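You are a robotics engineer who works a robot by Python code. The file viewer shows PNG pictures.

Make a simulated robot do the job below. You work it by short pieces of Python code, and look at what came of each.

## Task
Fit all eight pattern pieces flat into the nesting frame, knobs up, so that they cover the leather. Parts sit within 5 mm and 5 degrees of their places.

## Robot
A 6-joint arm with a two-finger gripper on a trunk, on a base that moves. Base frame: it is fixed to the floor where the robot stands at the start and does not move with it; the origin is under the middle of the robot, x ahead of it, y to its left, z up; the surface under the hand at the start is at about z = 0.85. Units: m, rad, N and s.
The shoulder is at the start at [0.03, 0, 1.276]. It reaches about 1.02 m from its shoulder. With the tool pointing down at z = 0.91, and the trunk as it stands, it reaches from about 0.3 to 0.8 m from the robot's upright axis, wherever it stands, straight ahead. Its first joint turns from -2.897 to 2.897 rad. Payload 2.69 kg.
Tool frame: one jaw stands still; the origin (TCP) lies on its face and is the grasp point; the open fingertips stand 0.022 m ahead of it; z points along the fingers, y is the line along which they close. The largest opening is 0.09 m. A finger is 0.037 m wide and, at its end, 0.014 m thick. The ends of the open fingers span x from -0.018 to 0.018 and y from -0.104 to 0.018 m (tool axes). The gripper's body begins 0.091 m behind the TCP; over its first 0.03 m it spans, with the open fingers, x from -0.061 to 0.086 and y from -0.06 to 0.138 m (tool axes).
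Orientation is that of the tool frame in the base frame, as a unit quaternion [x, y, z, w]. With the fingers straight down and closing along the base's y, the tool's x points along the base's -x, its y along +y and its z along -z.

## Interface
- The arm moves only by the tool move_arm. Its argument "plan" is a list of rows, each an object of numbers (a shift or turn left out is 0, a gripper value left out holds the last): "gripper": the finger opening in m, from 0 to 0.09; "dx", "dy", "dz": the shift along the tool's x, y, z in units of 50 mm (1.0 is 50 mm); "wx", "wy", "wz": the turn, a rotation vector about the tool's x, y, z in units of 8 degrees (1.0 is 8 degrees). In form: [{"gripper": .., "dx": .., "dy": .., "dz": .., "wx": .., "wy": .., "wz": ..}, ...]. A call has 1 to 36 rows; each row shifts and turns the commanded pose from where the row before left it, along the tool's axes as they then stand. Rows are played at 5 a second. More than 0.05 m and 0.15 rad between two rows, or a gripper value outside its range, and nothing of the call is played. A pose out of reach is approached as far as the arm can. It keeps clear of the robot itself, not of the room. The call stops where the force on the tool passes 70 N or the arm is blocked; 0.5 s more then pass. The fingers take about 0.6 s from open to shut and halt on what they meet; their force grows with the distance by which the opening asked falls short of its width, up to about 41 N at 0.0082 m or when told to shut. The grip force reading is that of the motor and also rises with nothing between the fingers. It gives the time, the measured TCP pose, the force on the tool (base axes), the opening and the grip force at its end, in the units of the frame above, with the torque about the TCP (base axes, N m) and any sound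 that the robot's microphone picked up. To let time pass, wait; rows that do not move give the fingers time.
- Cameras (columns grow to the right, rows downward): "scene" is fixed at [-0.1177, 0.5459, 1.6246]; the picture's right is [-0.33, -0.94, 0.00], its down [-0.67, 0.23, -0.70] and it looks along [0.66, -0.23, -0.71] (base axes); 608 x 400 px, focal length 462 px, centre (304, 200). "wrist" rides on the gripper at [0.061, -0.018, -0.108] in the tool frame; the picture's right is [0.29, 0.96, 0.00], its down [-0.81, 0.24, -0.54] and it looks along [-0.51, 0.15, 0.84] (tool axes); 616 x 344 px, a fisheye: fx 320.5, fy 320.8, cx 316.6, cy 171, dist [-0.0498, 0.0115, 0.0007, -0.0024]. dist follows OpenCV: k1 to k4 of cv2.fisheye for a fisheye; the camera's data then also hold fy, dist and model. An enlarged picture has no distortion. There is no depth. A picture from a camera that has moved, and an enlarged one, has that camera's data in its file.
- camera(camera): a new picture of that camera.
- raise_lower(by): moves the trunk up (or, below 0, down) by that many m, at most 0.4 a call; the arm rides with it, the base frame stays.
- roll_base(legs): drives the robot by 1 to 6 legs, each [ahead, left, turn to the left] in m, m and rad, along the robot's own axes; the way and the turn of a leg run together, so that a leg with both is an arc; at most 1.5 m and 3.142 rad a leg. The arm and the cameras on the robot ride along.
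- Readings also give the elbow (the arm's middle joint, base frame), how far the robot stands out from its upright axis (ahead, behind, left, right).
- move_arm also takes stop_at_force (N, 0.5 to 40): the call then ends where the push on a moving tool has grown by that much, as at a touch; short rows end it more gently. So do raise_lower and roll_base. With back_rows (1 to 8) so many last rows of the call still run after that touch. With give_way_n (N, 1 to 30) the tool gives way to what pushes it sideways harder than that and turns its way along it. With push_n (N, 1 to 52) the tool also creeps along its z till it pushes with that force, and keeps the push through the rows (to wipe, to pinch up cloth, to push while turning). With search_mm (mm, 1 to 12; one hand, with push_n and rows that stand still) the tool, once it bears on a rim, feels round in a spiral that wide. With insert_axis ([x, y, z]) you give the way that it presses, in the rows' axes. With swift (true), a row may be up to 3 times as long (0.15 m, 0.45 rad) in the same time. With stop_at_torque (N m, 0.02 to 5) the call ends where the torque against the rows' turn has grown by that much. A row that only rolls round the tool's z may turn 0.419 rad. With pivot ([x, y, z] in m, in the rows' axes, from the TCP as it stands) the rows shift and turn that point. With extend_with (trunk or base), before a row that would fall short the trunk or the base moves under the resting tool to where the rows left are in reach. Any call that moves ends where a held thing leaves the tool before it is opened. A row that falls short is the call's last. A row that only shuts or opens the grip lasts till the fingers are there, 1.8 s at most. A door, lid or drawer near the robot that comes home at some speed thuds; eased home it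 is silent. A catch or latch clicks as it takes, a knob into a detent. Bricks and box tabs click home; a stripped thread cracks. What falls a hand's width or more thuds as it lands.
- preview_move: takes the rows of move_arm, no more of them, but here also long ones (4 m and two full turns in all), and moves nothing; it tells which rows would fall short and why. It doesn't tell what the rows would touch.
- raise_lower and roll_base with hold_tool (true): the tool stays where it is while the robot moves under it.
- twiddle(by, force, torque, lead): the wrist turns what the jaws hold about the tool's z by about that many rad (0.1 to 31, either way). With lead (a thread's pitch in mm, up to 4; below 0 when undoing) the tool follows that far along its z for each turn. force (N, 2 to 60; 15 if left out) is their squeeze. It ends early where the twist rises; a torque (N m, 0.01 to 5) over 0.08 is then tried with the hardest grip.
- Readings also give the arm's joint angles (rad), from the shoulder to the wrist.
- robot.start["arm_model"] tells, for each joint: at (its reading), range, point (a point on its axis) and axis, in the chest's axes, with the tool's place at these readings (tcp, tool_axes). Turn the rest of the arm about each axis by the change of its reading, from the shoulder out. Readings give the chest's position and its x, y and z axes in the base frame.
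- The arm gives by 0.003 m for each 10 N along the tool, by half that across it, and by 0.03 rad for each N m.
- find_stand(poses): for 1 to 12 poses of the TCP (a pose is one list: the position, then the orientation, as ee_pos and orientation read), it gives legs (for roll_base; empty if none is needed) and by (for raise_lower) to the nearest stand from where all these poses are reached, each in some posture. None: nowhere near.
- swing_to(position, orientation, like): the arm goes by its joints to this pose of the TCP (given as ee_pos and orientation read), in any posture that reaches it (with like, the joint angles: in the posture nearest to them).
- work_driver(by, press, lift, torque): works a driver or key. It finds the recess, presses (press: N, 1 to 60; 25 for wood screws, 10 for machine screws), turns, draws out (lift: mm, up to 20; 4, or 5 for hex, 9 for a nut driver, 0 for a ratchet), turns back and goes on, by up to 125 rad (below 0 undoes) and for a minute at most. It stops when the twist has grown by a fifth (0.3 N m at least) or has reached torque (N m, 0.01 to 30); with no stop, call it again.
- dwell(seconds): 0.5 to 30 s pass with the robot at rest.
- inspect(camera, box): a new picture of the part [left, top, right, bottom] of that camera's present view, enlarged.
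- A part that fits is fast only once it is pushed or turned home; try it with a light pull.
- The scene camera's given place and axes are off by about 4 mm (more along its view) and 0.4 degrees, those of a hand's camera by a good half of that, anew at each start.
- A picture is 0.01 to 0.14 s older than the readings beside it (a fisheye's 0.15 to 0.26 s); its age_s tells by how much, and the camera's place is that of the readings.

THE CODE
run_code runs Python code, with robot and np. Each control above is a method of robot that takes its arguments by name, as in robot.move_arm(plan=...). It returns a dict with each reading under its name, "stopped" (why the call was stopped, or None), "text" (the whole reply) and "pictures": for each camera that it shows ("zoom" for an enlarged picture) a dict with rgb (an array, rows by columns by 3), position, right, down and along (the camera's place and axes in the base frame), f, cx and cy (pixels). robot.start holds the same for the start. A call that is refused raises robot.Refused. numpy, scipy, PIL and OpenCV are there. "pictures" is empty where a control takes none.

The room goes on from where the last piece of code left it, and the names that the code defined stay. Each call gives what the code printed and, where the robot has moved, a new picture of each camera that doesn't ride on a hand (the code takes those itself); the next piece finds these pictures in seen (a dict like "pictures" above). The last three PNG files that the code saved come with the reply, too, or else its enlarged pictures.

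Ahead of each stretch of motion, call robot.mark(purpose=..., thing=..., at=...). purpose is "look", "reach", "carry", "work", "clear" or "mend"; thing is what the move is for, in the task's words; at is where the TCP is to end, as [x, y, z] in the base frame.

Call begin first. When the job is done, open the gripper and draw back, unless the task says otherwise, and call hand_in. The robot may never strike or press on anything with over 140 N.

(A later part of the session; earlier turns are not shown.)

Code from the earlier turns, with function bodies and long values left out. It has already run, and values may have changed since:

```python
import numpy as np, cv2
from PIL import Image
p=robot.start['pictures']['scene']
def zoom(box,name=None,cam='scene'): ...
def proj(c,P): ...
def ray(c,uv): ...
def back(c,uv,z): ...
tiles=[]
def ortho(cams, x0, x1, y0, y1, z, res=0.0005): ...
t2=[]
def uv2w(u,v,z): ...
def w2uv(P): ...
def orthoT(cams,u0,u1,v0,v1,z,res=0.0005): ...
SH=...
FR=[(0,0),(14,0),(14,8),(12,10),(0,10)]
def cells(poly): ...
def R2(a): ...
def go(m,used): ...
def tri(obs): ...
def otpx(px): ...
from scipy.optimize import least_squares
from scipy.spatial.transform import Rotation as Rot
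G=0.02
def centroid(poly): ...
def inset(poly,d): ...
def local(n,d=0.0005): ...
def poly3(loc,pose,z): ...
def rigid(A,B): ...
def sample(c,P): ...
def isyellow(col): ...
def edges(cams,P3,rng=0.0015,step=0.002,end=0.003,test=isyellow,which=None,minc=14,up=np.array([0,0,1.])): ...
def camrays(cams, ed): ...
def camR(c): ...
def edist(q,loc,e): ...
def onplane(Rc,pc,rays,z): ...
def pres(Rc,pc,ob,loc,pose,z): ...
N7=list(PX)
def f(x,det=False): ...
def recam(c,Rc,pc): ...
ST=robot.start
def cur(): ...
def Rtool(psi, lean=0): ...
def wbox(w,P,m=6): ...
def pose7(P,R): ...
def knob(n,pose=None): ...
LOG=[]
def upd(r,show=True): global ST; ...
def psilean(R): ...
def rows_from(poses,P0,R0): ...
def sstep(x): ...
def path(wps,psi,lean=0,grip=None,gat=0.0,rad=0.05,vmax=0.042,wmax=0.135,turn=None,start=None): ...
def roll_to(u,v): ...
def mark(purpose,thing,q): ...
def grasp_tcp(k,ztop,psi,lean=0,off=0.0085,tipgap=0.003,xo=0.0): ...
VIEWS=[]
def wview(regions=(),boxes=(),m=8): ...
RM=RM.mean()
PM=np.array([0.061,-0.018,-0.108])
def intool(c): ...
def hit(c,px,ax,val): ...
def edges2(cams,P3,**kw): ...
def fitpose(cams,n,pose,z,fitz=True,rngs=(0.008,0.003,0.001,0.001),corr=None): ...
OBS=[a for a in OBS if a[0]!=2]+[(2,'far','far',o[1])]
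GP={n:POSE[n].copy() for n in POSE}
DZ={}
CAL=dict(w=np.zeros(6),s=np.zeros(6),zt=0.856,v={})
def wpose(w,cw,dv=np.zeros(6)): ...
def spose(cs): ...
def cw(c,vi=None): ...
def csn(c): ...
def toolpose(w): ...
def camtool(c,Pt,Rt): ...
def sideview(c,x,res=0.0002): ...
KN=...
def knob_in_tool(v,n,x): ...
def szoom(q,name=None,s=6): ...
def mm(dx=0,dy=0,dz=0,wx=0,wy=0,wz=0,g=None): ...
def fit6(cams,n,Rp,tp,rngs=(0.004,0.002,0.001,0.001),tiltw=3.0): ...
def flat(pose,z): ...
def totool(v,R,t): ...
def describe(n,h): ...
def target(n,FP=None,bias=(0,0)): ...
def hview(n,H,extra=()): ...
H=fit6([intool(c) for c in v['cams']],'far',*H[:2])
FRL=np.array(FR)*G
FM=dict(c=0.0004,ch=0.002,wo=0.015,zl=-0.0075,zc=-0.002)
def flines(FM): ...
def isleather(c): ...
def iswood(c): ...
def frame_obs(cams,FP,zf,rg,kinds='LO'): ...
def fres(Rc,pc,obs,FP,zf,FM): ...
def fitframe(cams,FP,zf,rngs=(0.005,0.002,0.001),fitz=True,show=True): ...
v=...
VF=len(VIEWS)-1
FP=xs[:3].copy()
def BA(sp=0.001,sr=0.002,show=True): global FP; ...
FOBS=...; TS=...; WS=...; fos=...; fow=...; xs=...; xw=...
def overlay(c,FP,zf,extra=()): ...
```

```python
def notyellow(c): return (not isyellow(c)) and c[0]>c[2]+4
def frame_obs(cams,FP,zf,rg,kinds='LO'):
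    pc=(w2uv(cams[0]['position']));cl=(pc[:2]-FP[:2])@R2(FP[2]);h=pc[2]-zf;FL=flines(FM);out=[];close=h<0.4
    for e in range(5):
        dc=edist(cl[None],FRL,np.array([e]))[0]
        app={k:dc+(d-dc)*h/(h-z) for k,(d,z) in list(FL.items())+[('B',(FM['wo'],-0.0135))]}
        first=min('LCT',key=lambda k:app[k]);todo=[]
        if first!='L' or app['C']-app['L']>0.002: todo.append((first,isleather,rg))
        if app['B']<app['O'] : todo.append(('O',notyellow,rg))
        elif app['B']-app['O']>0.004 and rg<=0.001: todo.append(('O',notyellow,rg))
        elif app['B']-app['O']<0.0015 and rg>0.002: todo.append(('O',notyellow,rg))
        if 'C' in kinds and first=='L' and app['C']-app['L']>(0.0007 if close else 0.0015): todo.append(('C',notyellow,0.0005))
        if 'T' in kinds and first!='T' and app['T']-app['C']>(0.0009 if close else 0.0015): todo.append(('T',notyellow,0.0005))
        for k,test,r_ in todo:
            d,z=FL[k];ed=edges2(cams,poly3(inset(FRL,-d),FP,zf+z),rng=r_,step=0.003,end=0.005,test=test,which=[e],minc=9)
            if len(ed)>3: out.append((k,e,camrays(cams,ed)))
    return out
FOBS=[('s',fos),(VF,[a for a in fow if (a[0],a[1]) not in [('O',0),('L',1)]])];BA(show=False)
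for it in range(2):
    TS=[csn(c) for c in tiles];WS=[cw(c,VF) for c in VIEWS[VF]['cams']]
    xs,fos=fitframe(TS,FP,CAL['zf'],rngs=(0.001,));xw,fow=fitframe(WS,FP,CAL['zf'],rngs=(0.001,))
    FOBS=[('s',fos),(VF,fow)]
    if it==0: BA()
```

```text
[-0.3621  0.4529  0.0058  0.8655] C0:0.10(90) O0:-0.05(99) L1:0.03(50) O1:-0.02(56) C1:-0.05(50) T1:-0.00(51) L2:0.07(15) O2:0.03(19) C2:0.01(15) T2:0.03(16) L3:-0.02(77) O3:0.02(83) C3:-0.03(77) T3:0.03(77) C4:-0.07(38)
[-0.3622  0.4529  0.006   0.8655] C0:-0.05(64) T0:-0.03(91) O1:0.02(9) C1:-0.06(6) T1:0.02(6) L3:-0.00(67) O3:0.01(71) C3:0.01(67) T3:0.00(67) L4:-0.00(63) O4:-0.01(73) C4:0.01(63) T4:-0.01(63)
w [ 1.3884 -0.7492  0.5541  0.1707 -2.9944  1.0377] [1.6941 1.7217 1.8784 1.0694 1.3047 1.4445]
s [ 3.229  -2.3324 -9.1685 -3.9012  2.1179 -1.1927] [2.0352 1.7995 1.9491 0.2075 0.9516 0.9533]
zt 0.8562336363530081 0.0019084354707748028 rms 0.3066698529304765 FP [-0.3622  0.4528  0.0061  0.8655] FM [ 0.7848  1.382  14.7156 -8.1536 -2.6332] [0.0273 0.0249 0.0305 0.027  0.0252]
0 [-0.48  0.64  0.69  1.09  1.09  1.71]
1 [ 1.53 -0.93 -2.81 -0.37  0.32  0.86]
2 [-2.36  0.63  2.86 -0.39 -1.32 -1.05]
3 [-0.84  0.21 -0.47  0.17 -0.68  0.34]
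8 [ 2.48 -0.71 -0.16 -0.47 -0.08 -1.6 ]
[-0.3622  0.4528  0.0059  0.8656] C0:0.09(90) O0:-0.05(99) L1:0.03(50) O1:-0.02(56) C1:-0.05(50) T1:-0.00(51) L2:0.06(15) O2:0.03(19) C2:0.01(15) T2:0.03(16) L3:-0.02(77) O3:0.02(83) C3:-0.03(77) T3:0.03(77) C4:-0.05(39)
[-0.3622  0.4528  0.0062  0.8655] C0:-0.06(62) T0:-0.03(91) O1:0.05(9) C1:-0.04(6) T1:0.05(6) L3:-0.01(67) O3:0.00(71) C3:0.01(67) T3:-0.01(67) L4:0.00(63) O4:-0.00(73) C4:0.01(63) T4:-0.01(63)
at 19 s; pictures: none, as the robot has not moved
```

```python
BIAS=dict(far=(0.55,-0.55),body=(-0.55,0.55),flap=(0.45,0.45),strip=(-0.6,-0.4),card=(0.2,-0.05),ell=(-0.25,0),trap=(0,-0.55),tri=(-0.15,0.55))
ZP=CAL['zf']+FM['zl']+0.004
STATIC={n:(GP[n].copy(),CAL['zt']) for n in N7}   # pieces at rest: pose, top height
def vtool(Rc,pc): R=Rot.from_matrix(Rc)*RM.inv();return pc-R.apply(PM),R
def localize(v,rngs=(0.005,0.002,0.001,0.0006),show=True,use=None):
    dv=np.zeros(6)
    for it,rg in enumerate(rngs):
        Rc,pc=wpose(v['w'],CAL['w'],dv);cs=[recam(c,Rc,pc) for c in v['cams']]
        fo=frame_obs(cs,FP,CAL['zf'],rg,'LOCT' if it>=2 else 'LO');po=[]
        for n,(ps,z) in STATIC.items():
            if (use is not None and n not in use) or (z>CAL['zt']+0.002 and it<len(rngs)-1): continue
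            ed=edges2(cs,poly3(local(n),ps,z),rng=rg,step=0.003)
            if len(ed)>10: po.append((n,camrays(cs,ed),local(n),ps,z))
        def f(y,det=False):
            Rc,pc=wpose(v['w'],CAL['w'],y)
            r=fres(Rc,pc,fo,FP,CAL['zf'],FM)+[pres(Rc,pc,ob,loc,ps,z)*1000 for n,ob,loc,ps,z in po]
            return r if det else np.concatenate(r+[y[:3]/0.002*0.2,y[3:]/(0.002 if it else 0.0002)*0.2])
        s=least_squares(f,dv,loss='soft_l1' if it<2 else 'cauchy',f_scale=0.15,x_scale=0.001);dv=s.x
    if show:
        names=['%s%d'%(k,e) for k,e,ob in fo]+[a[0] for a in po]
        print('loc',(dv*1000).round(1),' '.join('%s:%.2f(%d)'%(n,np.median(abs(r)),len(r)) for n,r in zip(names,f(dv,True))))
    v['pose']=wpose(v['w'],CAL['w'],dv);v['mc']=[recam(c,*v['pose']) for c in v['cams']];v['tool']=vtool(*v['pose'])
    return v['tool']
def fit6m(groups,n,R0,t0,rngs=(0.0015,0.0007,0.0006),tiltw=3.0,zw=20):
    loc=local(n);L3=np.c_[loc,np.zeros(len(loc))];x=np.zeros(6)
    def get(x): return R0*Rot.from_rotvec(x[3:]),t0+R0.apply(x[:3])
    for it,rg in enumerate(rngs):
        R,t=get(x);obs=[]
        for cams,wt in groups:
            ed=edges2(cams,R.apply(L3)+t,rng=rg,up=R.apply([0,0,1.]))
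            if len(ed)>3: obs.append((camR(cams[0]),cams[0]['position'],camrays(cams,ed),wt))
        def f(y,det=False):
            R,t=get(y);r=[edist(onplane(R.inv().as_matrix()@Rc,R.inv().apply(pc-t),ob[0],0),loc,ob[1])*1000*wt for Rc,pc,ob,wt in obs]
            return r if det else np.concatenate(r+[y[2:5]*[zw,tiltw,tiltw]])
        s=least_squares(f,x,loss='soft_l1',f_scale=0.07,x_scale=0.001);x=s.x
    return (*get(x),[round(float(np.median(abs(r))),3) for r in f(x,True)],[np.bincount(o[2][1],minlength=len(loc)).tolist() for o in obs])
def offs_(n,R,t):
    Rg,tg=flat(target(n,bias=BIAS[n]),ZP);k=np.r_[KN[n],0]
    d=w2uv(t+R.apply(k)-tg-Rg.apply(k))*1000;w=np.degrees(w2uv((R*Rg.inv()).as_rotvec()));return d,w
def goal_tool(n,tool,R,t,dz,level=1.0):
    """tool pose that puts the held piece dz over its place"""
    Rg,tg=flat(target(n,bias=BIAS[n]),ZP+dz);k=np.r_[KN[n],0]
    w=(Rg*R.inv()).as_rotvec()*[level,level,1];D=Rot.from_rotvec(w)
    return tg+Rg.apply(k)+D.apply(tool[0]-t-R.apply(k)),D*tool[1]
def down_rows(tool,goal,zs,fs):
    """zs: share of the height at each row; fs: share of the sideways shift and turn"""
    d=goal[0]-tool[0];w=(goal[1]*tool[1].inv()).as_rotvec()
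    return rows_from([(tool[0]+d*[f_,f_,z_],Rot.from_rotvec(w*f_)*tool[1],None) for z_,f_ in zip(zs,fs)],*tool)
def stiles(P):
    uv=proj(csn(p),P);a=uv.min(0)-5;b=uv.max(0)+5;out=[]
    nx=int(np.ceil((b[0]-a[0])/95));ny=int(np.ceil((b[1]-a[1])/61))
    for j in range(ny):
        for i in range(nx):
            c=a+(b-a)*[(i+.5)/nx,(j+.5)/ny];c=np.clip(c,[50.7,33.4],[557.3,366.6]);out.append(csn(zoom([float(c[0]-50.66),float(c[1]-33.33),float(c[0]+50.66),float(c[1]+33.33)])))
    return out
def held(n,v,H):
    Pt,Rt=v['tool'];R,t=Rt*H[0],Pt+Rt.apply(H[1]);print('wrist only',*offs_(n,R,t))
    v['sc']=stiles(R.apply(np.c_[local(n),np.zeros(len(SH[n]))])+t)
    J=fit6m([(v['mc'],1),(v['sc'],0.6)],n,R,t);print('both',*offs_(n,*J[:2]),J[2],J[3]);return J
v=VIEWS[VF];v['cams']=v['cams']+VIEWS[VF-1]['cams']
tool=localize(v);J=held('far',v,H)
goal=goal_tool('far',tool,*J[:2],0.012,level=0.7)
rows=down_rows(tool,goal,[0.12,0.38,0.68,0.9,1],[0.2,0.55,0.85,1,1]);print(np.array([list(r.values()) for r in rows]).sum(0)*[50,50,50,8,8,8])
```

```text
loc [ 2.5 -0.7 -0.2 -0.3 -0.1 -1.6] C0:0.09(74) T0:0.05(91) O1:0.07(9) C1:0.03(6) T1:0.06(6) L3:0.03(67) O3:0.03(71) C3:0.02(67) T3:0.02(67) L4:0.02(63) O4:0.02(73) C4:0.02(63) T4:0.03(63) flap:0.07(114) card:0.09(32) trap:0.08(80) strip:0.07(66) tri:0.09(27)
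wrist only [ 1.1605  8.2841 68.2597] [-0.1174 -1.1255  0.0021]
both [ 0.9676  8.5612 67.4476] [-0.8994 -4.0744 -0.5184] [0.033, 0.107] [[16, 17, 0, 0, 9], [15, 0, 6, 11, 0]]
[ 6.7798 -6.6254 55.0358 -2.6653  1.2006 -0.5041]
at 19 s; pictures: 122_zoom.png
```

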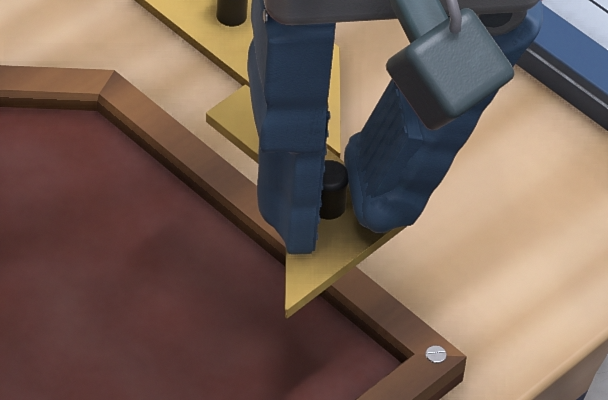

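```python
Pt,Rt=tool
goal=goal_tool('far',tool,Rt*H[0],Pt+Rt.apply(H[1]),0.012,level=0.8)
rows=down_rows(tool,goal,[0.12,0.38,0.68,0.9,1],[0.2,0.55,0.85,1,1])
r=upd(robot.move_arm(plan=rows))
def grid_view():
    bs=[[x,y,x+103,y+86] for y in (0,86,172,258) for x in (0,103,205,308,410,513)]
    return wview([],bs)
def look_held(n,H):
    v=grid_view();localize(v)
    H=fit6([intool(c) for c in v['cams']],n,*H[:2],rngs=(0.003,0.0015,0.0008,0.0006));describe(n,H)
    J=held(n,v,H);return v,H,J
def draw(c,Ps,k=2):
    im=cv2.resize((255*(c['rgb']/255.)**0.75).astype(np.uint8),None,fx=k,fy=k,interpolation=cv2.INTER_CUBIC)
    for P,col in zip(Ps,[(255,0,0),(0,255,0),(0,255,255)]):
        for a,b in zip(P,np.roll(P,-1,0)):
            for q in proj(c,np.linspace(a,b,int(np.linalg.norm(a-b)/0.003)+1))*k-0.5:
                if abs(q).max()<5000: cv2.circle(im,(int(round(q[0])),int(round(q[1]))),1,col,-1)
    return im
def outline(n,R,t): return R.apply(np.c_[local(n),np.zeros(len(SH[n]))])+t
def wonly(v,H): Pt,Rt=v['tool'];return Rt*H[0],Pt+Rt.apply(H[1])
v,H,J=look_held('far',H)
Image.fromarray(v['w']['rgb']).resize((1232,688),Image.BICUBIC).save('a.png')
Image.fromarray(draw(v['sc'][0],[outline('far',*wonly(v,H)),outline('far',*J[:2])],3)[300:900,500:1400]).save('b.png')
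```

```text
stop None t 19.9 uvz [-0.1042  0.4795  0.8929] psi -36.67 lean -0.21 roll 0.78 gap 0.0113 gf 22.1 F [-0.1, 0.5, 0.0] T [-0.01, -0.01, 0.02] {}
loc [ 0.8  1.4 -0.9  1.   2.4 -0.5] C0:0.15(49) O1:0.03(21) L3:0.02(67) O3:0.06(67) C3:0.02(67) T3:0.05(66) L4:0.09(22) C4:0.11(14) T4:0.02(11) flap:0.10(111) card:0.17(43) ell:0.08(31) trap:0.03(84) strip:0.09(43)
far knob [-0.61 -7.19 19.59] tilt [0.68 1.39] yaw -127.08 rms 0.045 [16 16  0  0  9]
wrist only [ 1.0461 -0.3612 13.4497] [-0.0892 -0.7313  0.0005]
both [ 0.7873  0.0911 11.0668] [-0.8048 -4.9411 -1.3971] [0.053, 0.073] [[18, 16, 0, 0, 10], [17, 2, 6, 10, 0]]
at 20 s; pictures: scene, a.png, b.png
```

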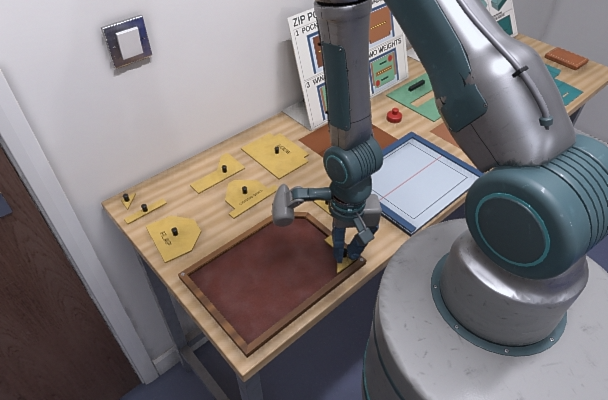

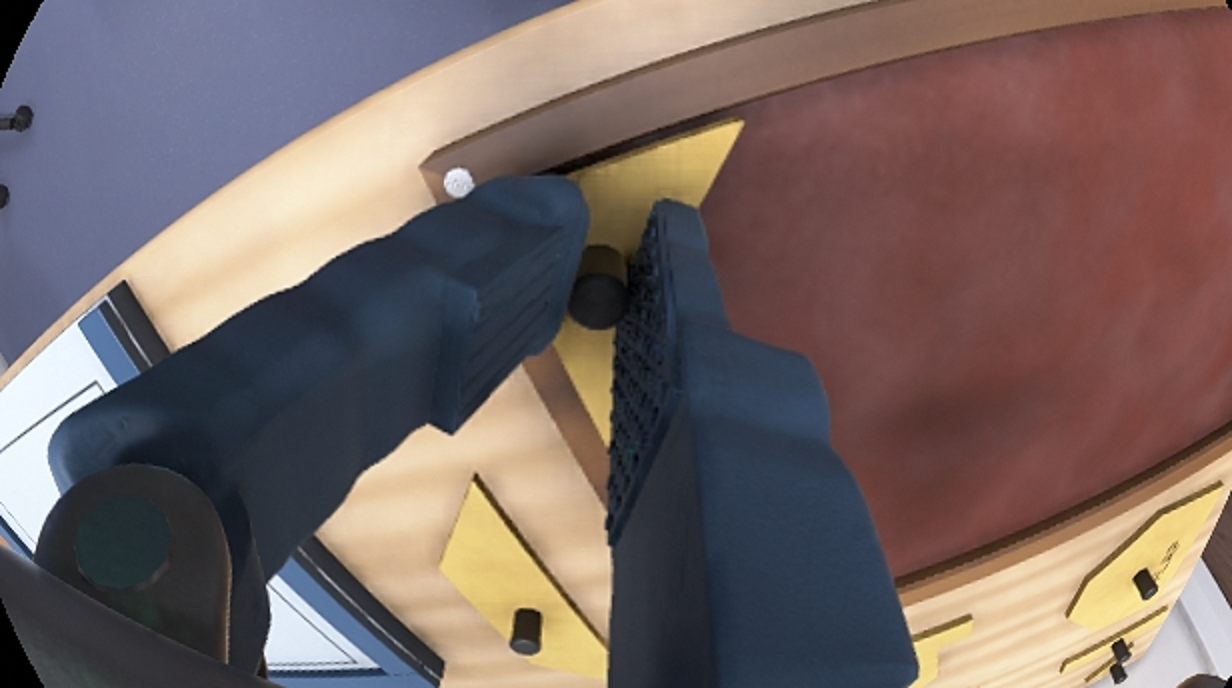

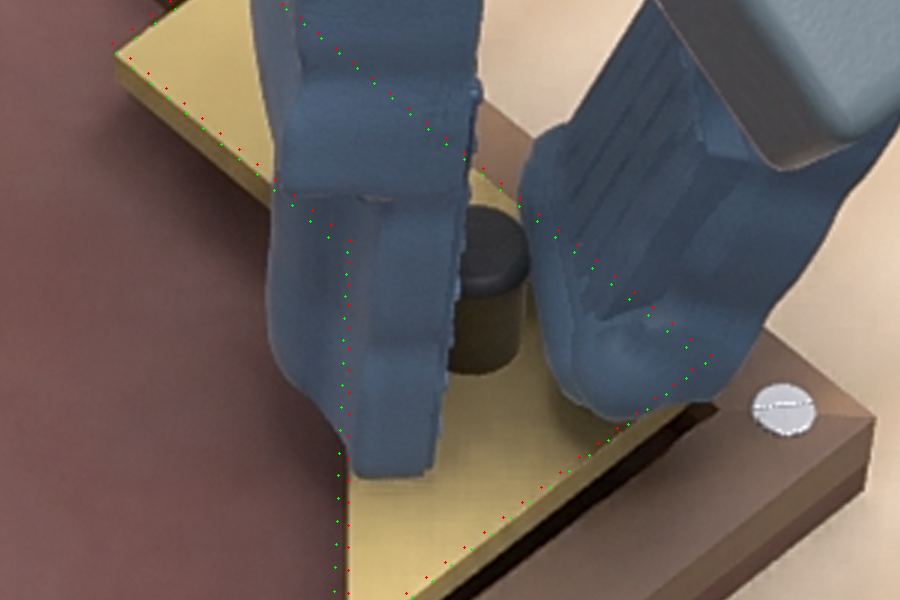

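```python
def robl(r,s): return np.sign(r)*s*np.sqrt(2*(np.sqrt(1+(r/s)**2)-1))
def fit6m(groups,n,R0,t0,rngs=(0.002,0.001,0.0007,0.0006),tiltw=12.0,zw=20):
    loc=local(n);L3=np.c_[loc,np.zeros(len(loc))];x=np.zeros(9)
    def get(x): return R0*Rot.from_rotvec(x[3:6]),t0+R0.apply(x[:3])
    for it,rg in enumerate(rngs):
        R,t=get(x);obs=[]
        for gi,(cams,wt) in enumerate(groups):
            sg=gi-0.5
            ed=edges2(cams,R.apply(L3)+t+sg*x[6:],rng=rg,up=R.apply([0,0,1.]))
            if len(ed)>3: obs.append((camR(cams[0]),cams[0]['position'],camrays(cams,ed),wt,sg))
        def f(y,det=False):
            R,t=get(y);r=[edist(onplane(R.inv().as_matrix()@Rc,R.inv().apply(pc-t-sg*y[6:]),ob[0],0),loc,ob[1])*1000*wt for Rc,pc,ob,wt,sg in obs]
            tw=tiltw if it>0 else 300
            return r if det else np.concatenate([robl(a,0.07) for a in r]+[y[2:5]*[zw,tw,tw],y[6:]*200])
        s=least_squares(f,x,x_scale=0.001);x=s.x
    return (*get(x),[round(float(np.median(abs(r))),3) for r in f(x,True)]+['scene-wrist',w2uv(x[6:]*1000).round(2)],[np.bincount(o[2][1],minlength=len(loc)).tolist() for o in obs])
J=held('far',v,H)
Image.fromarray(draw(v['sc'][0],[outline('far',*wonly(v,H)),outline('far',*J[:2])],3)[250:1000,500:1400]).save('b.png')
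```

```text
wrist only [ 1.0461 -0.3612 13.4497] [-0.0892 -0.7313  0.0005]
both [ 0.8428 -0.6789 12.9359] [-0.3565 -1.0088 -0.1722] [0.011, 0.015, 'scene-wrist', array([-0.43, -0.63, -0.54])] [[17, 17, 0, 0, 9], [17, 2, 6, 10, 10]]
at 20 s; pictures: b.png
```

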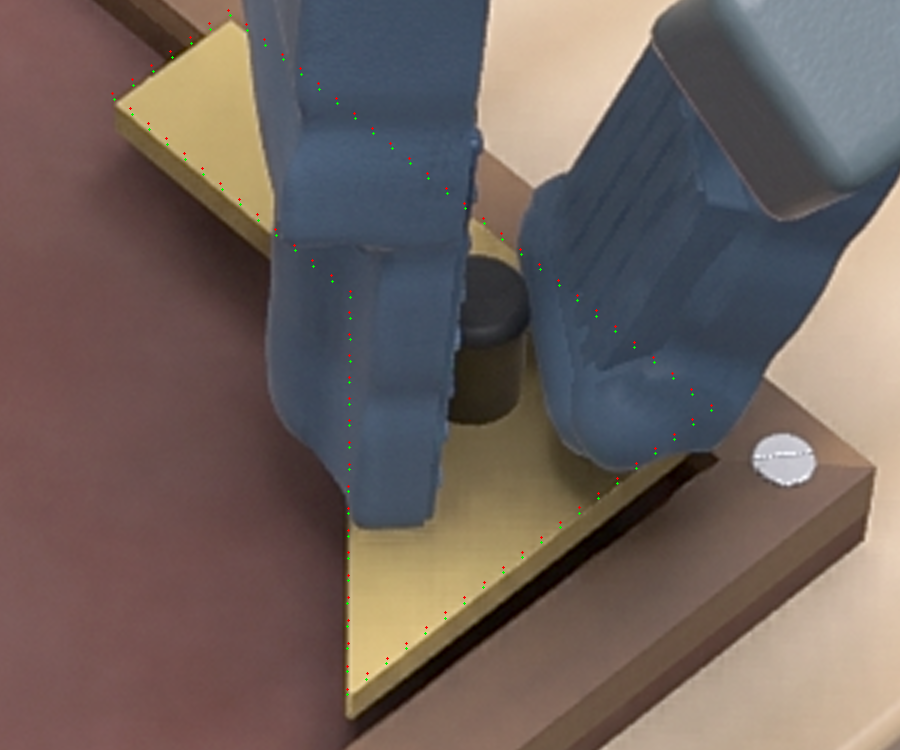

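```python
def set_down(n,v,J,over=0.002,level=0.8,force=3):
    goal=goal_tool(n,v['tool'],*J[:2],-over,level=level);D=(v['tool'][0]-goal[0])[2]
    zs=[];z=0
    while z<D-1e-6:
        z=min(D,z+(0.001 if not zs else 0.002 if D-z>0.0055 else 0.001));zs.append(z/D)
    fs=[min(1,0.6+0.4*i) for i in range(len(zs))]
    return upd(robot.move_arm(plan=down_rows(v['tool'],goal,zs,fs),stop_at_force=force))
r=set_down('far',v,J)
v,H,J=look_held('far',H)
Image.fromarray(v['w']['rgb']).resize((1232,688),Image.BICUBIC).save('a.png')
Image.fromarray(draw(v['sc'][0],[outline('far',*flat(target('far',bias=BIAS['far']),ZP))],2)).save('b.png')
```

```text
stop stopped in row 8: the force on the tool changed by as much as was asked; the commanded pose now lies on the row's line, as far along as the tool got t 22.0 uvz [-0.1064  0.4785  0.8835] psi -36.55 lean -0.09 roll 1.61 gap 0.0113 gf 21.8 F [-0.4, 0.5, 1.4] T [0.05, -0.01, 0.01] {}
loc [-0.   0.3  0.6  0.9  1.5  2.7] C0:0.27(51) O1:0.03(24) C1:0.40(10) T1:0.04(14) L3:0.04(66) O3:0.07(64) C3:0.03(64) T3:0.04(63) L4:0.10(12) C4:0.11(7) T4:0.01(5) flap:0.11(111) card:0.19(40) ell:0.08(27) trap:0.02(86) strip:0.07(38)
far knob [-0.8  -7.12 20.  ] tilt [0.45 1.49] yaw -127.06 rms 0.025 [17 17  0  0  9]
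wrist only [-0.0745 -0.1527  0.7325] [ 0.2708  0.034  -0.0733]
both [-0.0411 -0.1634  0.6953] [ 0.0467 -0.1673 -0.1392] [0.006, 0.009, 'scene-wrist', array([ 0.07, -0.  ,  0.02])] [[17, 17, 0, 0, 9], [17, 1, 6, 11, 10]]
at 22 s; pictures: scene, a.png, b.png
```

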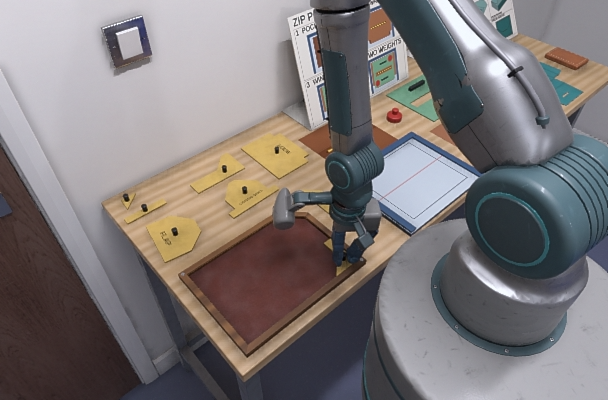

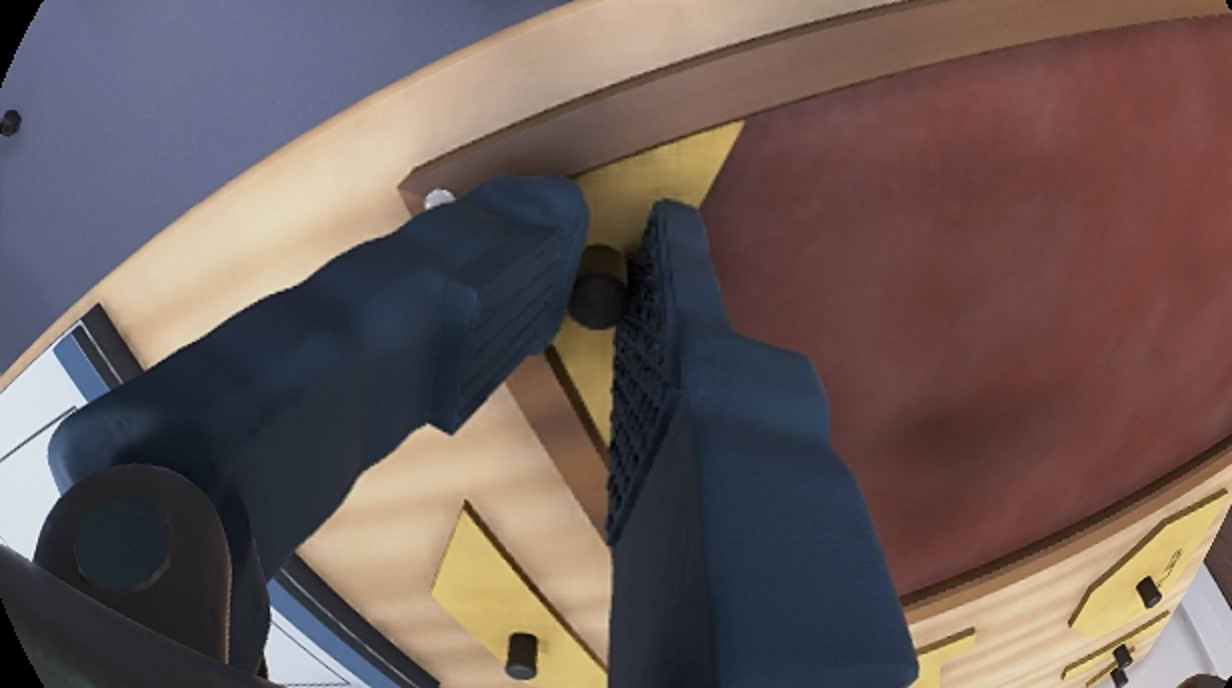

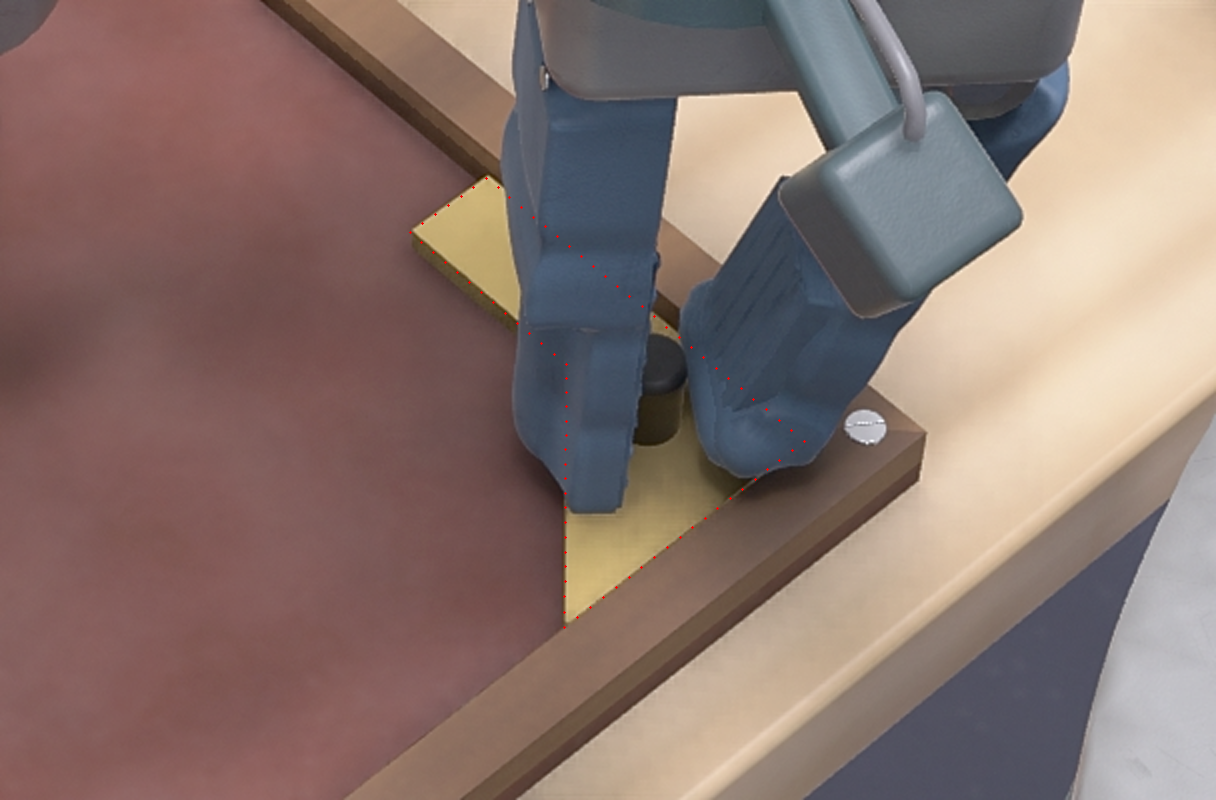

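```python
q=w2uv(cur()[0]);mark('clear','pattern piece at the far right',q+[0,0,0.05])
r=upd(robot.move_arm(plan=[mm(g=0.019)]))
v,H,J=look_held('far',H)
Image.fromarray(draw(v['sc'][0],[outline('far',*flat(target('far',bias=BIAS['far']),ZP))],2)).save('b.png')
```

```text
stop None t 22.8 uvz [-0.1052  0.4792  0.8831] psi -36.55 lean -0.20 roll 1.59 gap 0.0193 gf 0.0 F [-0.5, 0.0, 0.1] T [-0.04, 0.01, 0.01] {}
loc [0.1 1.5 0.1 0.5 1.6 0.6] C0:0.25(50) O1:0.01(26) T1:0.02(17) L3:0.04(66) O3:0.07(64) C3:0.03(64) T3:0.05(63) L4:0.15(12) C4:0.14(6) T4:0.06(4) flap:0.10(109) card:0.17(37) ell:0.06(28) trap:0.02(85) strip:0.09(34)
far knob [-0.78 -7.64 20.47] tilt [0.66 1.57] yaw -127.14 rms 0.028 [19 23  0  0  9]
wrist only [0.6721 0.0133 0.3024] [ 0.3225 -0.1715  0.0112]
both [ 0.8058 -0.0186  0.4058] [ 0.1191 -0.151  -0.0176] [0.015, 0.011, 'scene-wrist', array([0.24, 0.01, 0.17])] [[18, 23, 0, 0, 9], [19, 6, 6, 10, 9]]
at 23 s; pictures: scene, b.png
```

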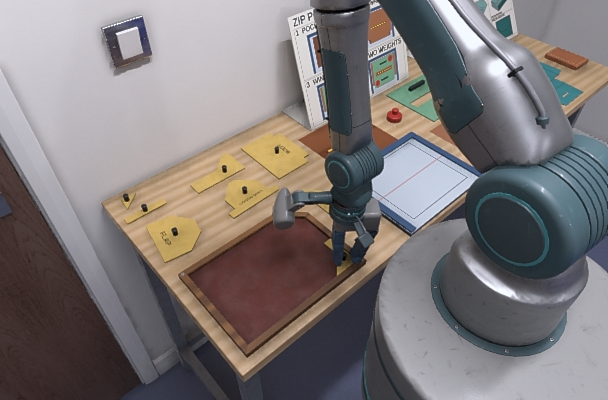

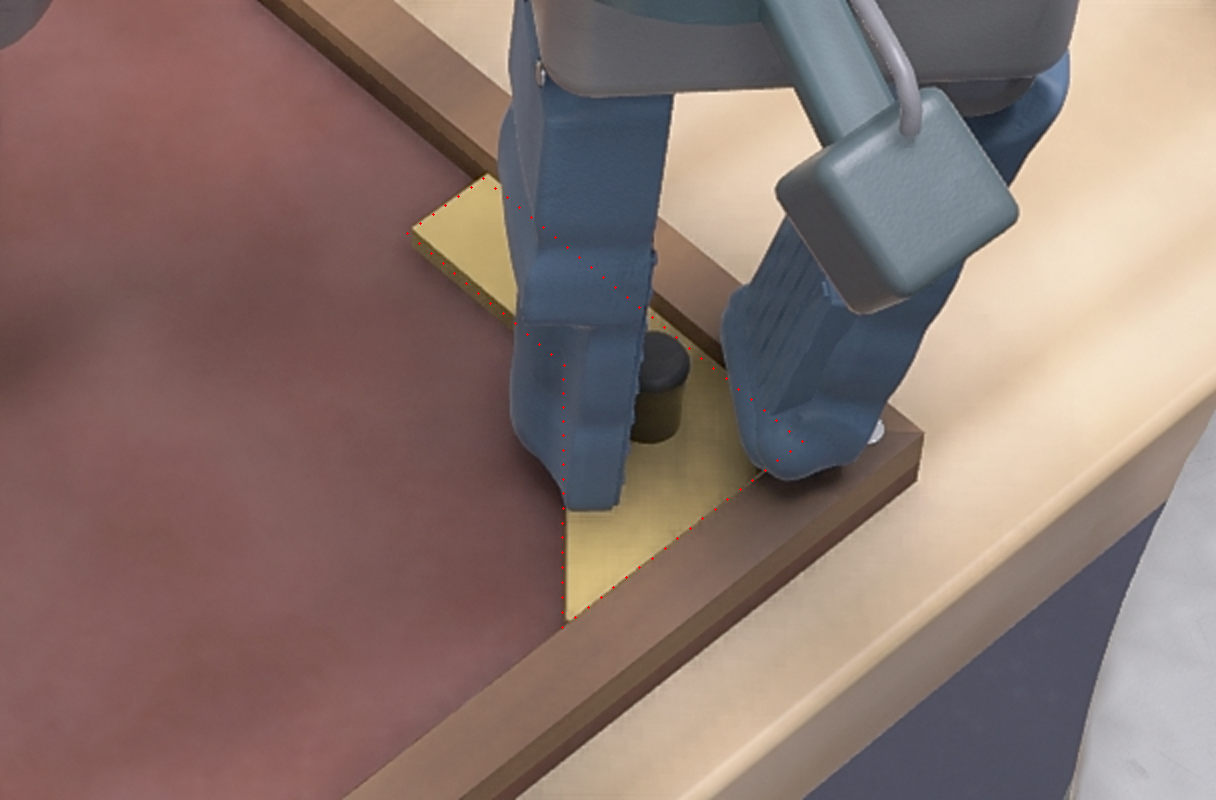

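```python
NAME=dict(trap='trapezoid pattern piece',flap='FLAP pattern piece',card='CARD POCKET pattern piece',body='BODY pattern piece',ell='long stepped pattern piece',strip='strip pattern piece',tri='triangle pattern piece',far='pattern piece from the far right')
def pick_tcp(n,psi,xo=0,off=0.0087,zk=0.0205):
    return grasp_tcp(knob(n,STATIC[n][0]),CAL['zt'],psi,off=off,tipgap=zk-0.022,xo=xo)
def retreat_rows(wps,psi,grip=0.03,rad=0.04,lean=0):
    P,R=cur();P1=P+R.apply([0,0.002,-0.001]);q=w2uv(P1)
    return [mm(dy=2,dz=-1)]+path([[q[0],q[1],0.945]]+wps,psi,lean=lean,grip=grip,gat=0.02,rad=rad,turn=(0.026,0.004),start=(P1,R))
def to_hover(n,psi,xo=0,go=True):
    g=pick_tcp(n,psi,xo,0.0115,0.051);mark('reach',NAME[n],pick_tcp(n,psi,xo))
    rows=retreat_rows([[g[0],g[1],0.942],g],psi);t=robot.preview_move(plan=rows)['text'];print(len(rows),t,g)
    assert t=='every row is in reach'
    if go: return upd(robot.move_arm(plan=rows))
def look_pick(n):
    v=grid_view();o=fitpose(v['cams'],n,STATIC[n][0],CAL['zt'],rngs=(0.008,0.004,0.002,0.001))
    H=fit6([intool(c) for c in v['cams']],n,*totool(v,*flat(o[0],o[0][3])),rngs=(0.001,0.0007),tiltw=300);describe(n,H);print(o[0],STATIC[n][0])
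    Image.fromarray(draw(intool(v['w']),[outline(n,*H[:2])])).save('a.png');return v,H
def check_placed(n,name='b.png'):
    tg=target(n,bias=BIAS[n]);sc=stiles(poly3(local(n),tg,ZP))
    o=fitpose(sc,n,STATIC[n][0] if n in STATIC and STATIC[n][1]>CAL['zt']+0.002 else tg,ZP,False,rngs=(0.0015,0.0008,0.0006))
    print(n,'placed: off',((o[0][:2]-tg[:2])*1000).round(2),np.degrees(o[0][2]-tg[2]).round(2),round(o[2],3),o[3]);STATIC[n]=(o[0][:3].copy(),ZP)
    if name: Image.fromarray(draw(sc[0],[poly3(local(n),o[0],ZP)])).save(name)
ZP+=0.0002
r=to_hover('trap',-105)
v,H=look_pick('trap');check_placed('far')
```

```text
14 would fall short: row 6, 7, 8, 9, 10, 11 (row 6: the arm can't take that pose from this posture; short by 0.009 m and 0.052 rad; another posture of the arm reaches the last pose; with extend_with the robot looks for a place from which the rows are in reach) [-0.0061  0.6294  0.9072]
Traceback (most recent call last):
  File "code32", line 23, in <module>
    r=to_hover('trap',-105)
  File "code32", line 11, in to_hover
    assert t=='every row is in reach'
           ^^^^^^^^^^^^^^^^^^^^^^^^^^
AssertionError
at 23 s; pictures: scene
```

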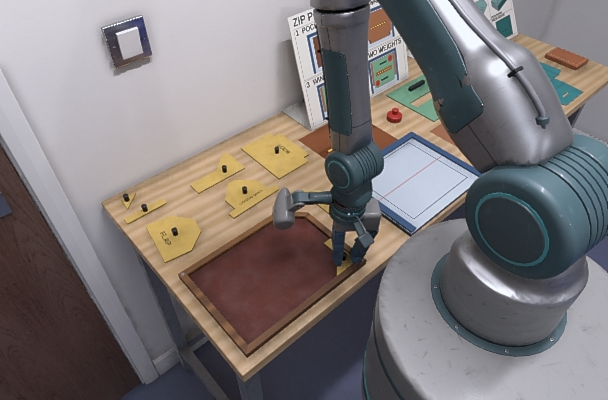

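```python
print(ST['text'])
g=pick_tcp('trap',-105,0,0.0115,0.051)
rows=retreat_rows([[g[0],g[1],0.942],g],-105)
print(np.array([[r[k] for k in ['dx','dy','dz','wx','wy','wz']] for r in rows])*[50,50,50,8,8,8])
for a in (-150,-90,-45,20,45,70,90,120):
    print(a,robot.preview_move(plan=[mm(dz=-30),mm(dx=-100,dy=-50,dz=-20),mm(wz=a)])['text'])
for z_ in (40,50,60,70): print(z_,robot.preview_move(plan=[mm(dz=-z_)])['text'])
for ps in (-36,-70,-105): print(ps,robot.preview_move(plan=retreat_rows([[g[0],g[1],0.942],g],ps))['text'])
```

```text
t: 22.8
ee_pos: [0.4034, 0.2792, 0.8831]
orientation: [0.124, 0.992, 0.014, 0.0]
ft_force: [-0.5, 0.0, 0.1]
mean force: [0.29, 0.36, -0.1]
wrist_torque: [-0.04, 0.01, 0.01]
finger_gap: 0.0193
gripper_force: 0.0
joint angles: [-0.29, 0.901, 0.0, 2.468, -0.112, -0.244, 0.649]
elbow: [0.4432, 0.2864, 1.4965]
joints allow a turn about the tool's z of: [2.269, -3.665]
trunk travel left (down, up): [-0.344, 0.196]
robot x, y, heading: [0.0843, 0.1867, 0.004]
stands out: [0.441, 0.27, 0.27, 0.27]
chest position: [0.0884, 0.1869, 1.2757]
chest axes: [[1.0, 0.0014, -0.0027], [-0.0014, 1.0, -0.0008], [0.0027, 0.0008, 1.0]]
[[  0.       2.      -1.       0.       0.       0.    ]
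 [  0.0319   0.2548  -9.1669  -0.      -0.      -0.    ]
 [  0.0727   0.5814 -20.9171   0.0023  -0.0035   0.1139]
 [-10.6101   1.1395 -23.4957   0.121   -0.1786   6.0715]
 [-20.4929   3.294   -6.3285   0.1551  -0.2038   7.6538]
 [-21.0517   6.1725   0.0464   0.1581  -0.18     7.6544]
 [-20.0483   8.9167   0.4883   0.1611  -0.1563   7.655 ]
 [-18.6804  11.5091   0.5125   0.164   -0.1325   7.6554]
 [-16.9794  13.8964   0.5173   0.167   -0.1087   7.6558]
 [-14.9756  16.0357   0.514    0.17    -0.0849   7.6561]
 [-12.6017  17.7278   2.5892   0.173   -0.0611   7.6563]
 [ -7.6296  14.4681  11.8587   0.1554  -0.0342   6.7684]
 [ -0.189    0.4788  14.4475   0.0431  -0.0061   1.8572]
 [ -0.      -0.0001   6.6612   0.001   -0.0001   0.0433]]
-150 every row is in reach
-90 every row is in reach
-45 every row is in reach
20 every row is in reach
45 would fall short: row 3 (row 3: joint 6 at its end (1 is at the shoulder); short by 0.002 m and 0.279 rad; another posture of the arm reaches the last pose; with extend_with the robot looks for a place from which the rows are in reach)
70 would fall short: row 3 (row 3: joint 6 at its end (1 is at the shoulder); short by 0.002 m and 0.681 rad; another posture of the arm reaches the last pose; with extend_with the robot looks for a place from which the rows are in reach)
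90 would fall short: row 3 (row 3: joint 6 at its end (1 is at the shoulder); short by 0.002 m and 1.047 rad; another posture of the arm reaches the last pose; with extend_with the robot looks for a place from which the rows are in reach)
120 would fall short: row 3 (row 3: joint 6 at its end (1 is at the shoulder); short by 0.003 m and 1.553 rad; another posture of the arm reaches the last pose; with extend_with the robot looks for a place from which the rows are in reach)
40 every row is in reach
50 every row is in reach
60 every row is in reach
70 every row is in reach
-36 would fall short: row 5, 6, 7, 8, 10 (row 5: the arm can't take that pose from this posture; short by 0.016 m and 0.0 rad; another posture of the arm reaches the last pose; with extend_with the robot looks for a place from which the rows are in reach)
-70 would fall short: row 5, 6, 7, 8, 10 (row 5: the arm can't take that pose from this posture; short by 0.014 m and 0.052 rad; another posture of the arm reaches the last pose; with extend_with the robot looks for a place from which the rows are in reach)
-105 would fall short: row 6, 7, 8, 9, 10, 11 (row 6: the arm can't take that pose from this posture; short by 0.009 m and 0.052 rad; another posture of the arm reaches the last pose; with extend_with the robot looks for a place from which the rows are in reach)
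at 23 s; pictures: scene
```

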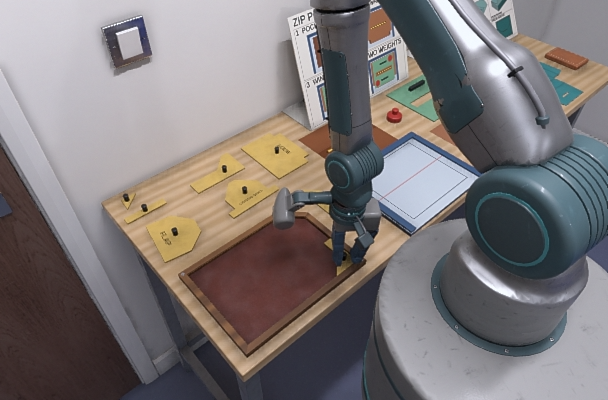

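```python
def path(wps,psi,lean=0,grip=None,gat=0.0,rad=0.05,vmax=0.042,wmax=0.135,turn=None,start=None,lev=(0.0,0.02),Eend=np.zeros(3)):
    P0,R0=cur() if start is None else start
    ps0,le0=psilean(R0);E=(Rtool(ps0,le0).inv()*R0).as_rotvec()
    W=[w2uv(P0)]+[np.array(w,float) for w in wps];pts=[W[0]]
    for i in range(1,len(W)-1):
        a,b,c=W[i-1],W[i],W[i+1];la=np.linalg.norm(b-a);lc=np.linalg.norm(c-b)
        s_=b+(a-b)/la*min(rad,la*0.5);e_=b+(c-b)/lc*min(rad,lc*0.5)
        pts+=[(1-t)**2*s_+2*t*(1-t)*b+t*t*e_ for t in np.linspace(0,1,30)]
    pts=np.array(pts+[W[-1]]);L=np.r_[0,np.cumsum(np.linalg.norm(np.diff(pts,axis=0),axis=1)+1e-12)]
    s=np.linspace(0,L[-1],1500);Q=np.stack([np.interp(s,L,pts[:,k]) for k in range(3)],1)
    t0,t1=(0,L[-1]) if turn is None else (turn[0],L[-1]-turn[1])
    x=np.clip((s-t0)/(t1-t0),0,1);dv=np.minimum(1,np.minimum(x,1-x)/0.12);fr=np.cumsum(dv);fr/=fr[-1]
    ang=np.radians(np.hypot(psi-ps0,lean-le0))
    v=np.minimum(vmax,np.sqrt(0.003**2+2*np.minimum(0.012*s,0.008*(L[-1]-s))))
    dt=np.maximum(np.diff(s)/v[1:],np.diff(fr)*ang/wmax);T=np.r_[0,np.cumsum(dt)]
    n=int(np.ceil(T[-1]));out=[]
    for t in np.linspace(0,T[-1],n+1)[1:]:
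        q=[np.interp(t,T,Q[:,k]) for k in range(3)];f_=np.interp(t,T,fr);s_=np.interp(t,T,s);l_=np.clip((s_-lev[0])/(lev[1]-lev[0]),0,1)
        out.append((uv2w(*q),Rtool(ps0+(psi-ps0)*f_,le0+(lean-le0)*(l_ if abs(lean-le0)<3 else f_))*Rot.from_rotvec(E*(1-l_)+Eend*f_),grip if s_>=gat else None))
    return rows_from(out,P0,R0)
r=to_hover('trap',-105);print(r['joint angles'])
check_placed('far')
```

```text
14 every row is in reach [-0.0061  0.6294  0.9072]
stop None t 26.0 uvz [-0.0076  0.6289  0.9059] psi -104.76 lean -0.40 roll 0.11 gap 0.0302 gf 0.1 F [-0.4, 0.0, -0.1] T [-0.01, 0.02, -0.01] {}
[-0.122, 0.883, 0.0, 2.025, 0.026, 0.23, 1.538]
far placed: off [1.13 0.04] 0.01 0.03 [26 36  6 16 24]
at 26 s; pictures: scene, b.png
```

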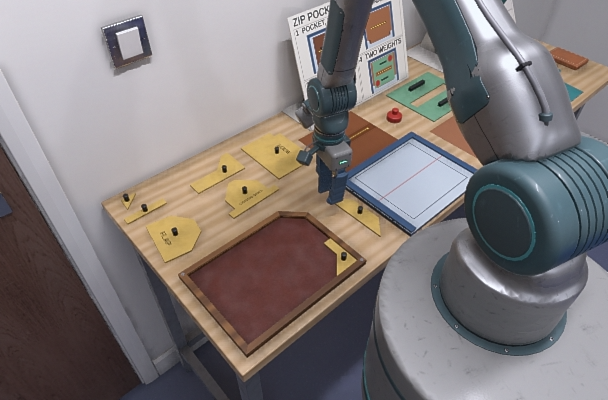

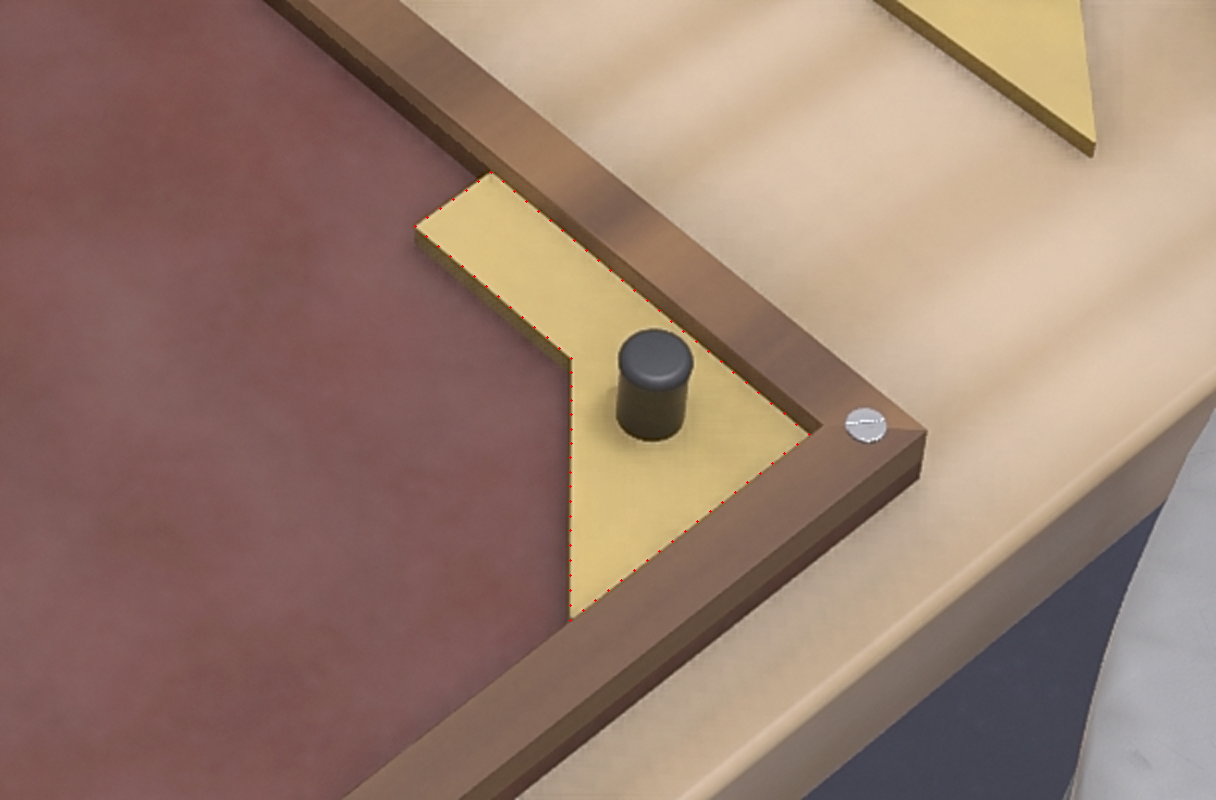

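```python
r=upd(robot.raise_lower(by=-0.14,hold_tool=True));print(r['joint angles'],r['trunk travel left (down, up)'])
v,H=look_pick('trap')
```

```text
stop None t 28.8 uvz [-0.0071  0.6278  0.9084] psi -104.60 lean -0.31 roll 0.18 gap 0.0302 gf 0.0 F [0.0, 0.1, 0.0] T [0.02, -0.01, 0.0] {}
[-0.124, 0.562, 0.0, 2.08, 0.012, 0.496, 1.552] [-0.204, 0.336]
Traceback (most recent call last):
  File "code35", line 3, in <module>
    v,H=look_pick('trap')
        ~~~~~~~~~^^^^^^^^
  File "code32", line 15, in look_pick
    H=fit6([intool(c) for c in v['cams']],n,*totool(v,*flat(o[0],o[0][3])),rngs=(0.001,0.0007),tiltw=300);describe(n,H);print(o[0],STATIC[n][0])
                                                            ~^^^
TypeError: 'NoneType' object is not subscriptable
at 29 s; pictures: scene, 253_zoom.png, 254_zoom.png, 255_zoom.png
```

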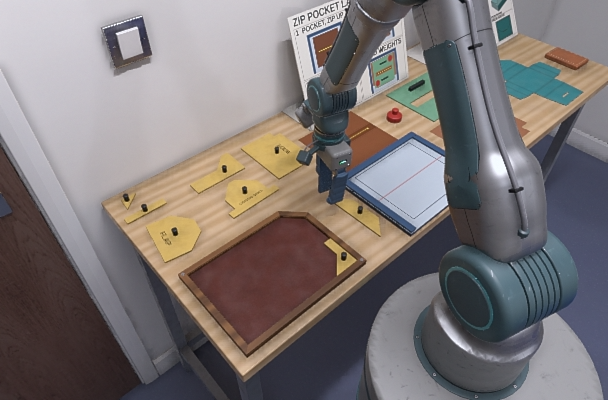

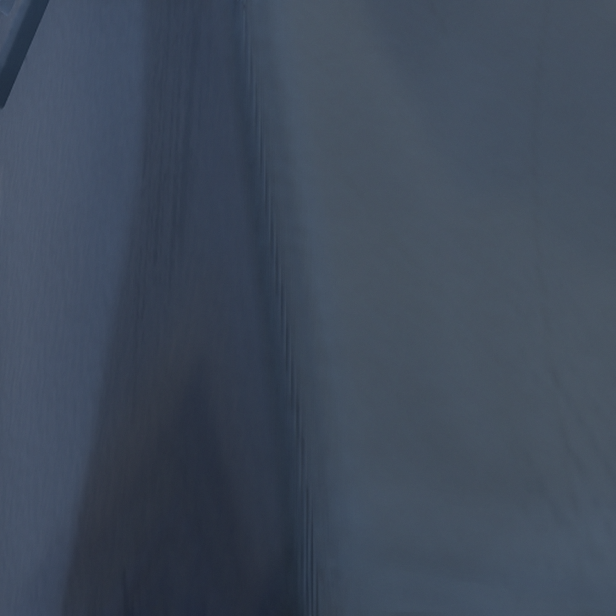

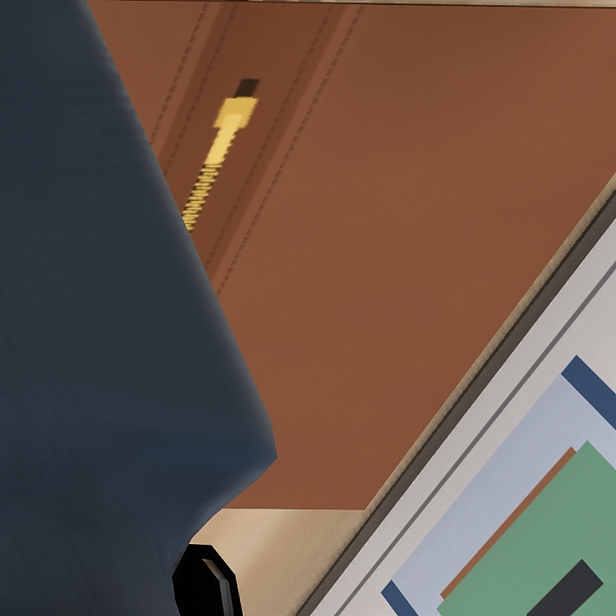

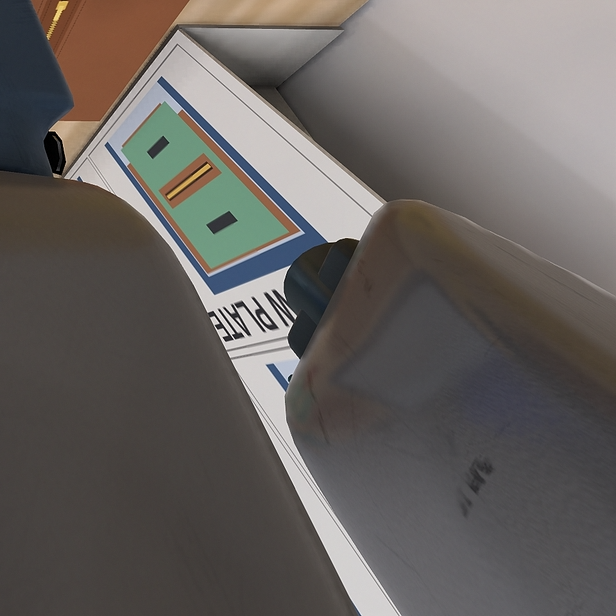

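```python
v=VIEWS[-1]
Image.fromarray(v['w']['rgb']).resize((1232,688),Image.BICUBIC).save('a.png')
sc=stiles(uv2w(np.array([-0.2,0.15,0.15,-0.2]),np.array([0.42,0.42,0.8,0.8]),np.full(4,0.856)))
A=orthoT(sc,-0.2,0.15,0.41,0.8,CAL['zt']);B=orthoT([csn(c) for c in tiles+t2],-0.2,0.15,0.41,0.8,CAL['zt'])
Image.fromarray(np.hstack([B,A])).save('b.png')
print(LOG[-2]['text'])
```

```text
t: 26.0
ee_pos: [0.579, 0.2457, 0.9059]
orientation: [0.659, 0.752, 0.003, -0.002]
ft_force: [-0.4, 0.0, -0.1]
wrist_torque: [-0.01, 0.02, -0.01]
finger_gap: 0.0302
gripper_force: 0.1
joint angles: [-0.122, 0.883, 0.0, 2.025, 0.026, 0.23, 1.538]
elbow: [0.4523, 0.2267, 1.502]
joints allow a turn about the tool's z of: [1.396, -4.538]
trunk travel left (down, up): [-0.344, 0.196]
robot x, y, heading: [0.0843, 0.1867, 0.004]
stands out: [0.646, 0.27, 0.27, 0.27]
chest position: [0.0911, 0.1868, 1.2745]
chest axes: [[1.0, 0.0014, -0.0034], [-0.0014, 1.0, -0.0004], [0.0034, 0.0004, 1.0]]
at 29 s; pictures: a.png, b.png
```

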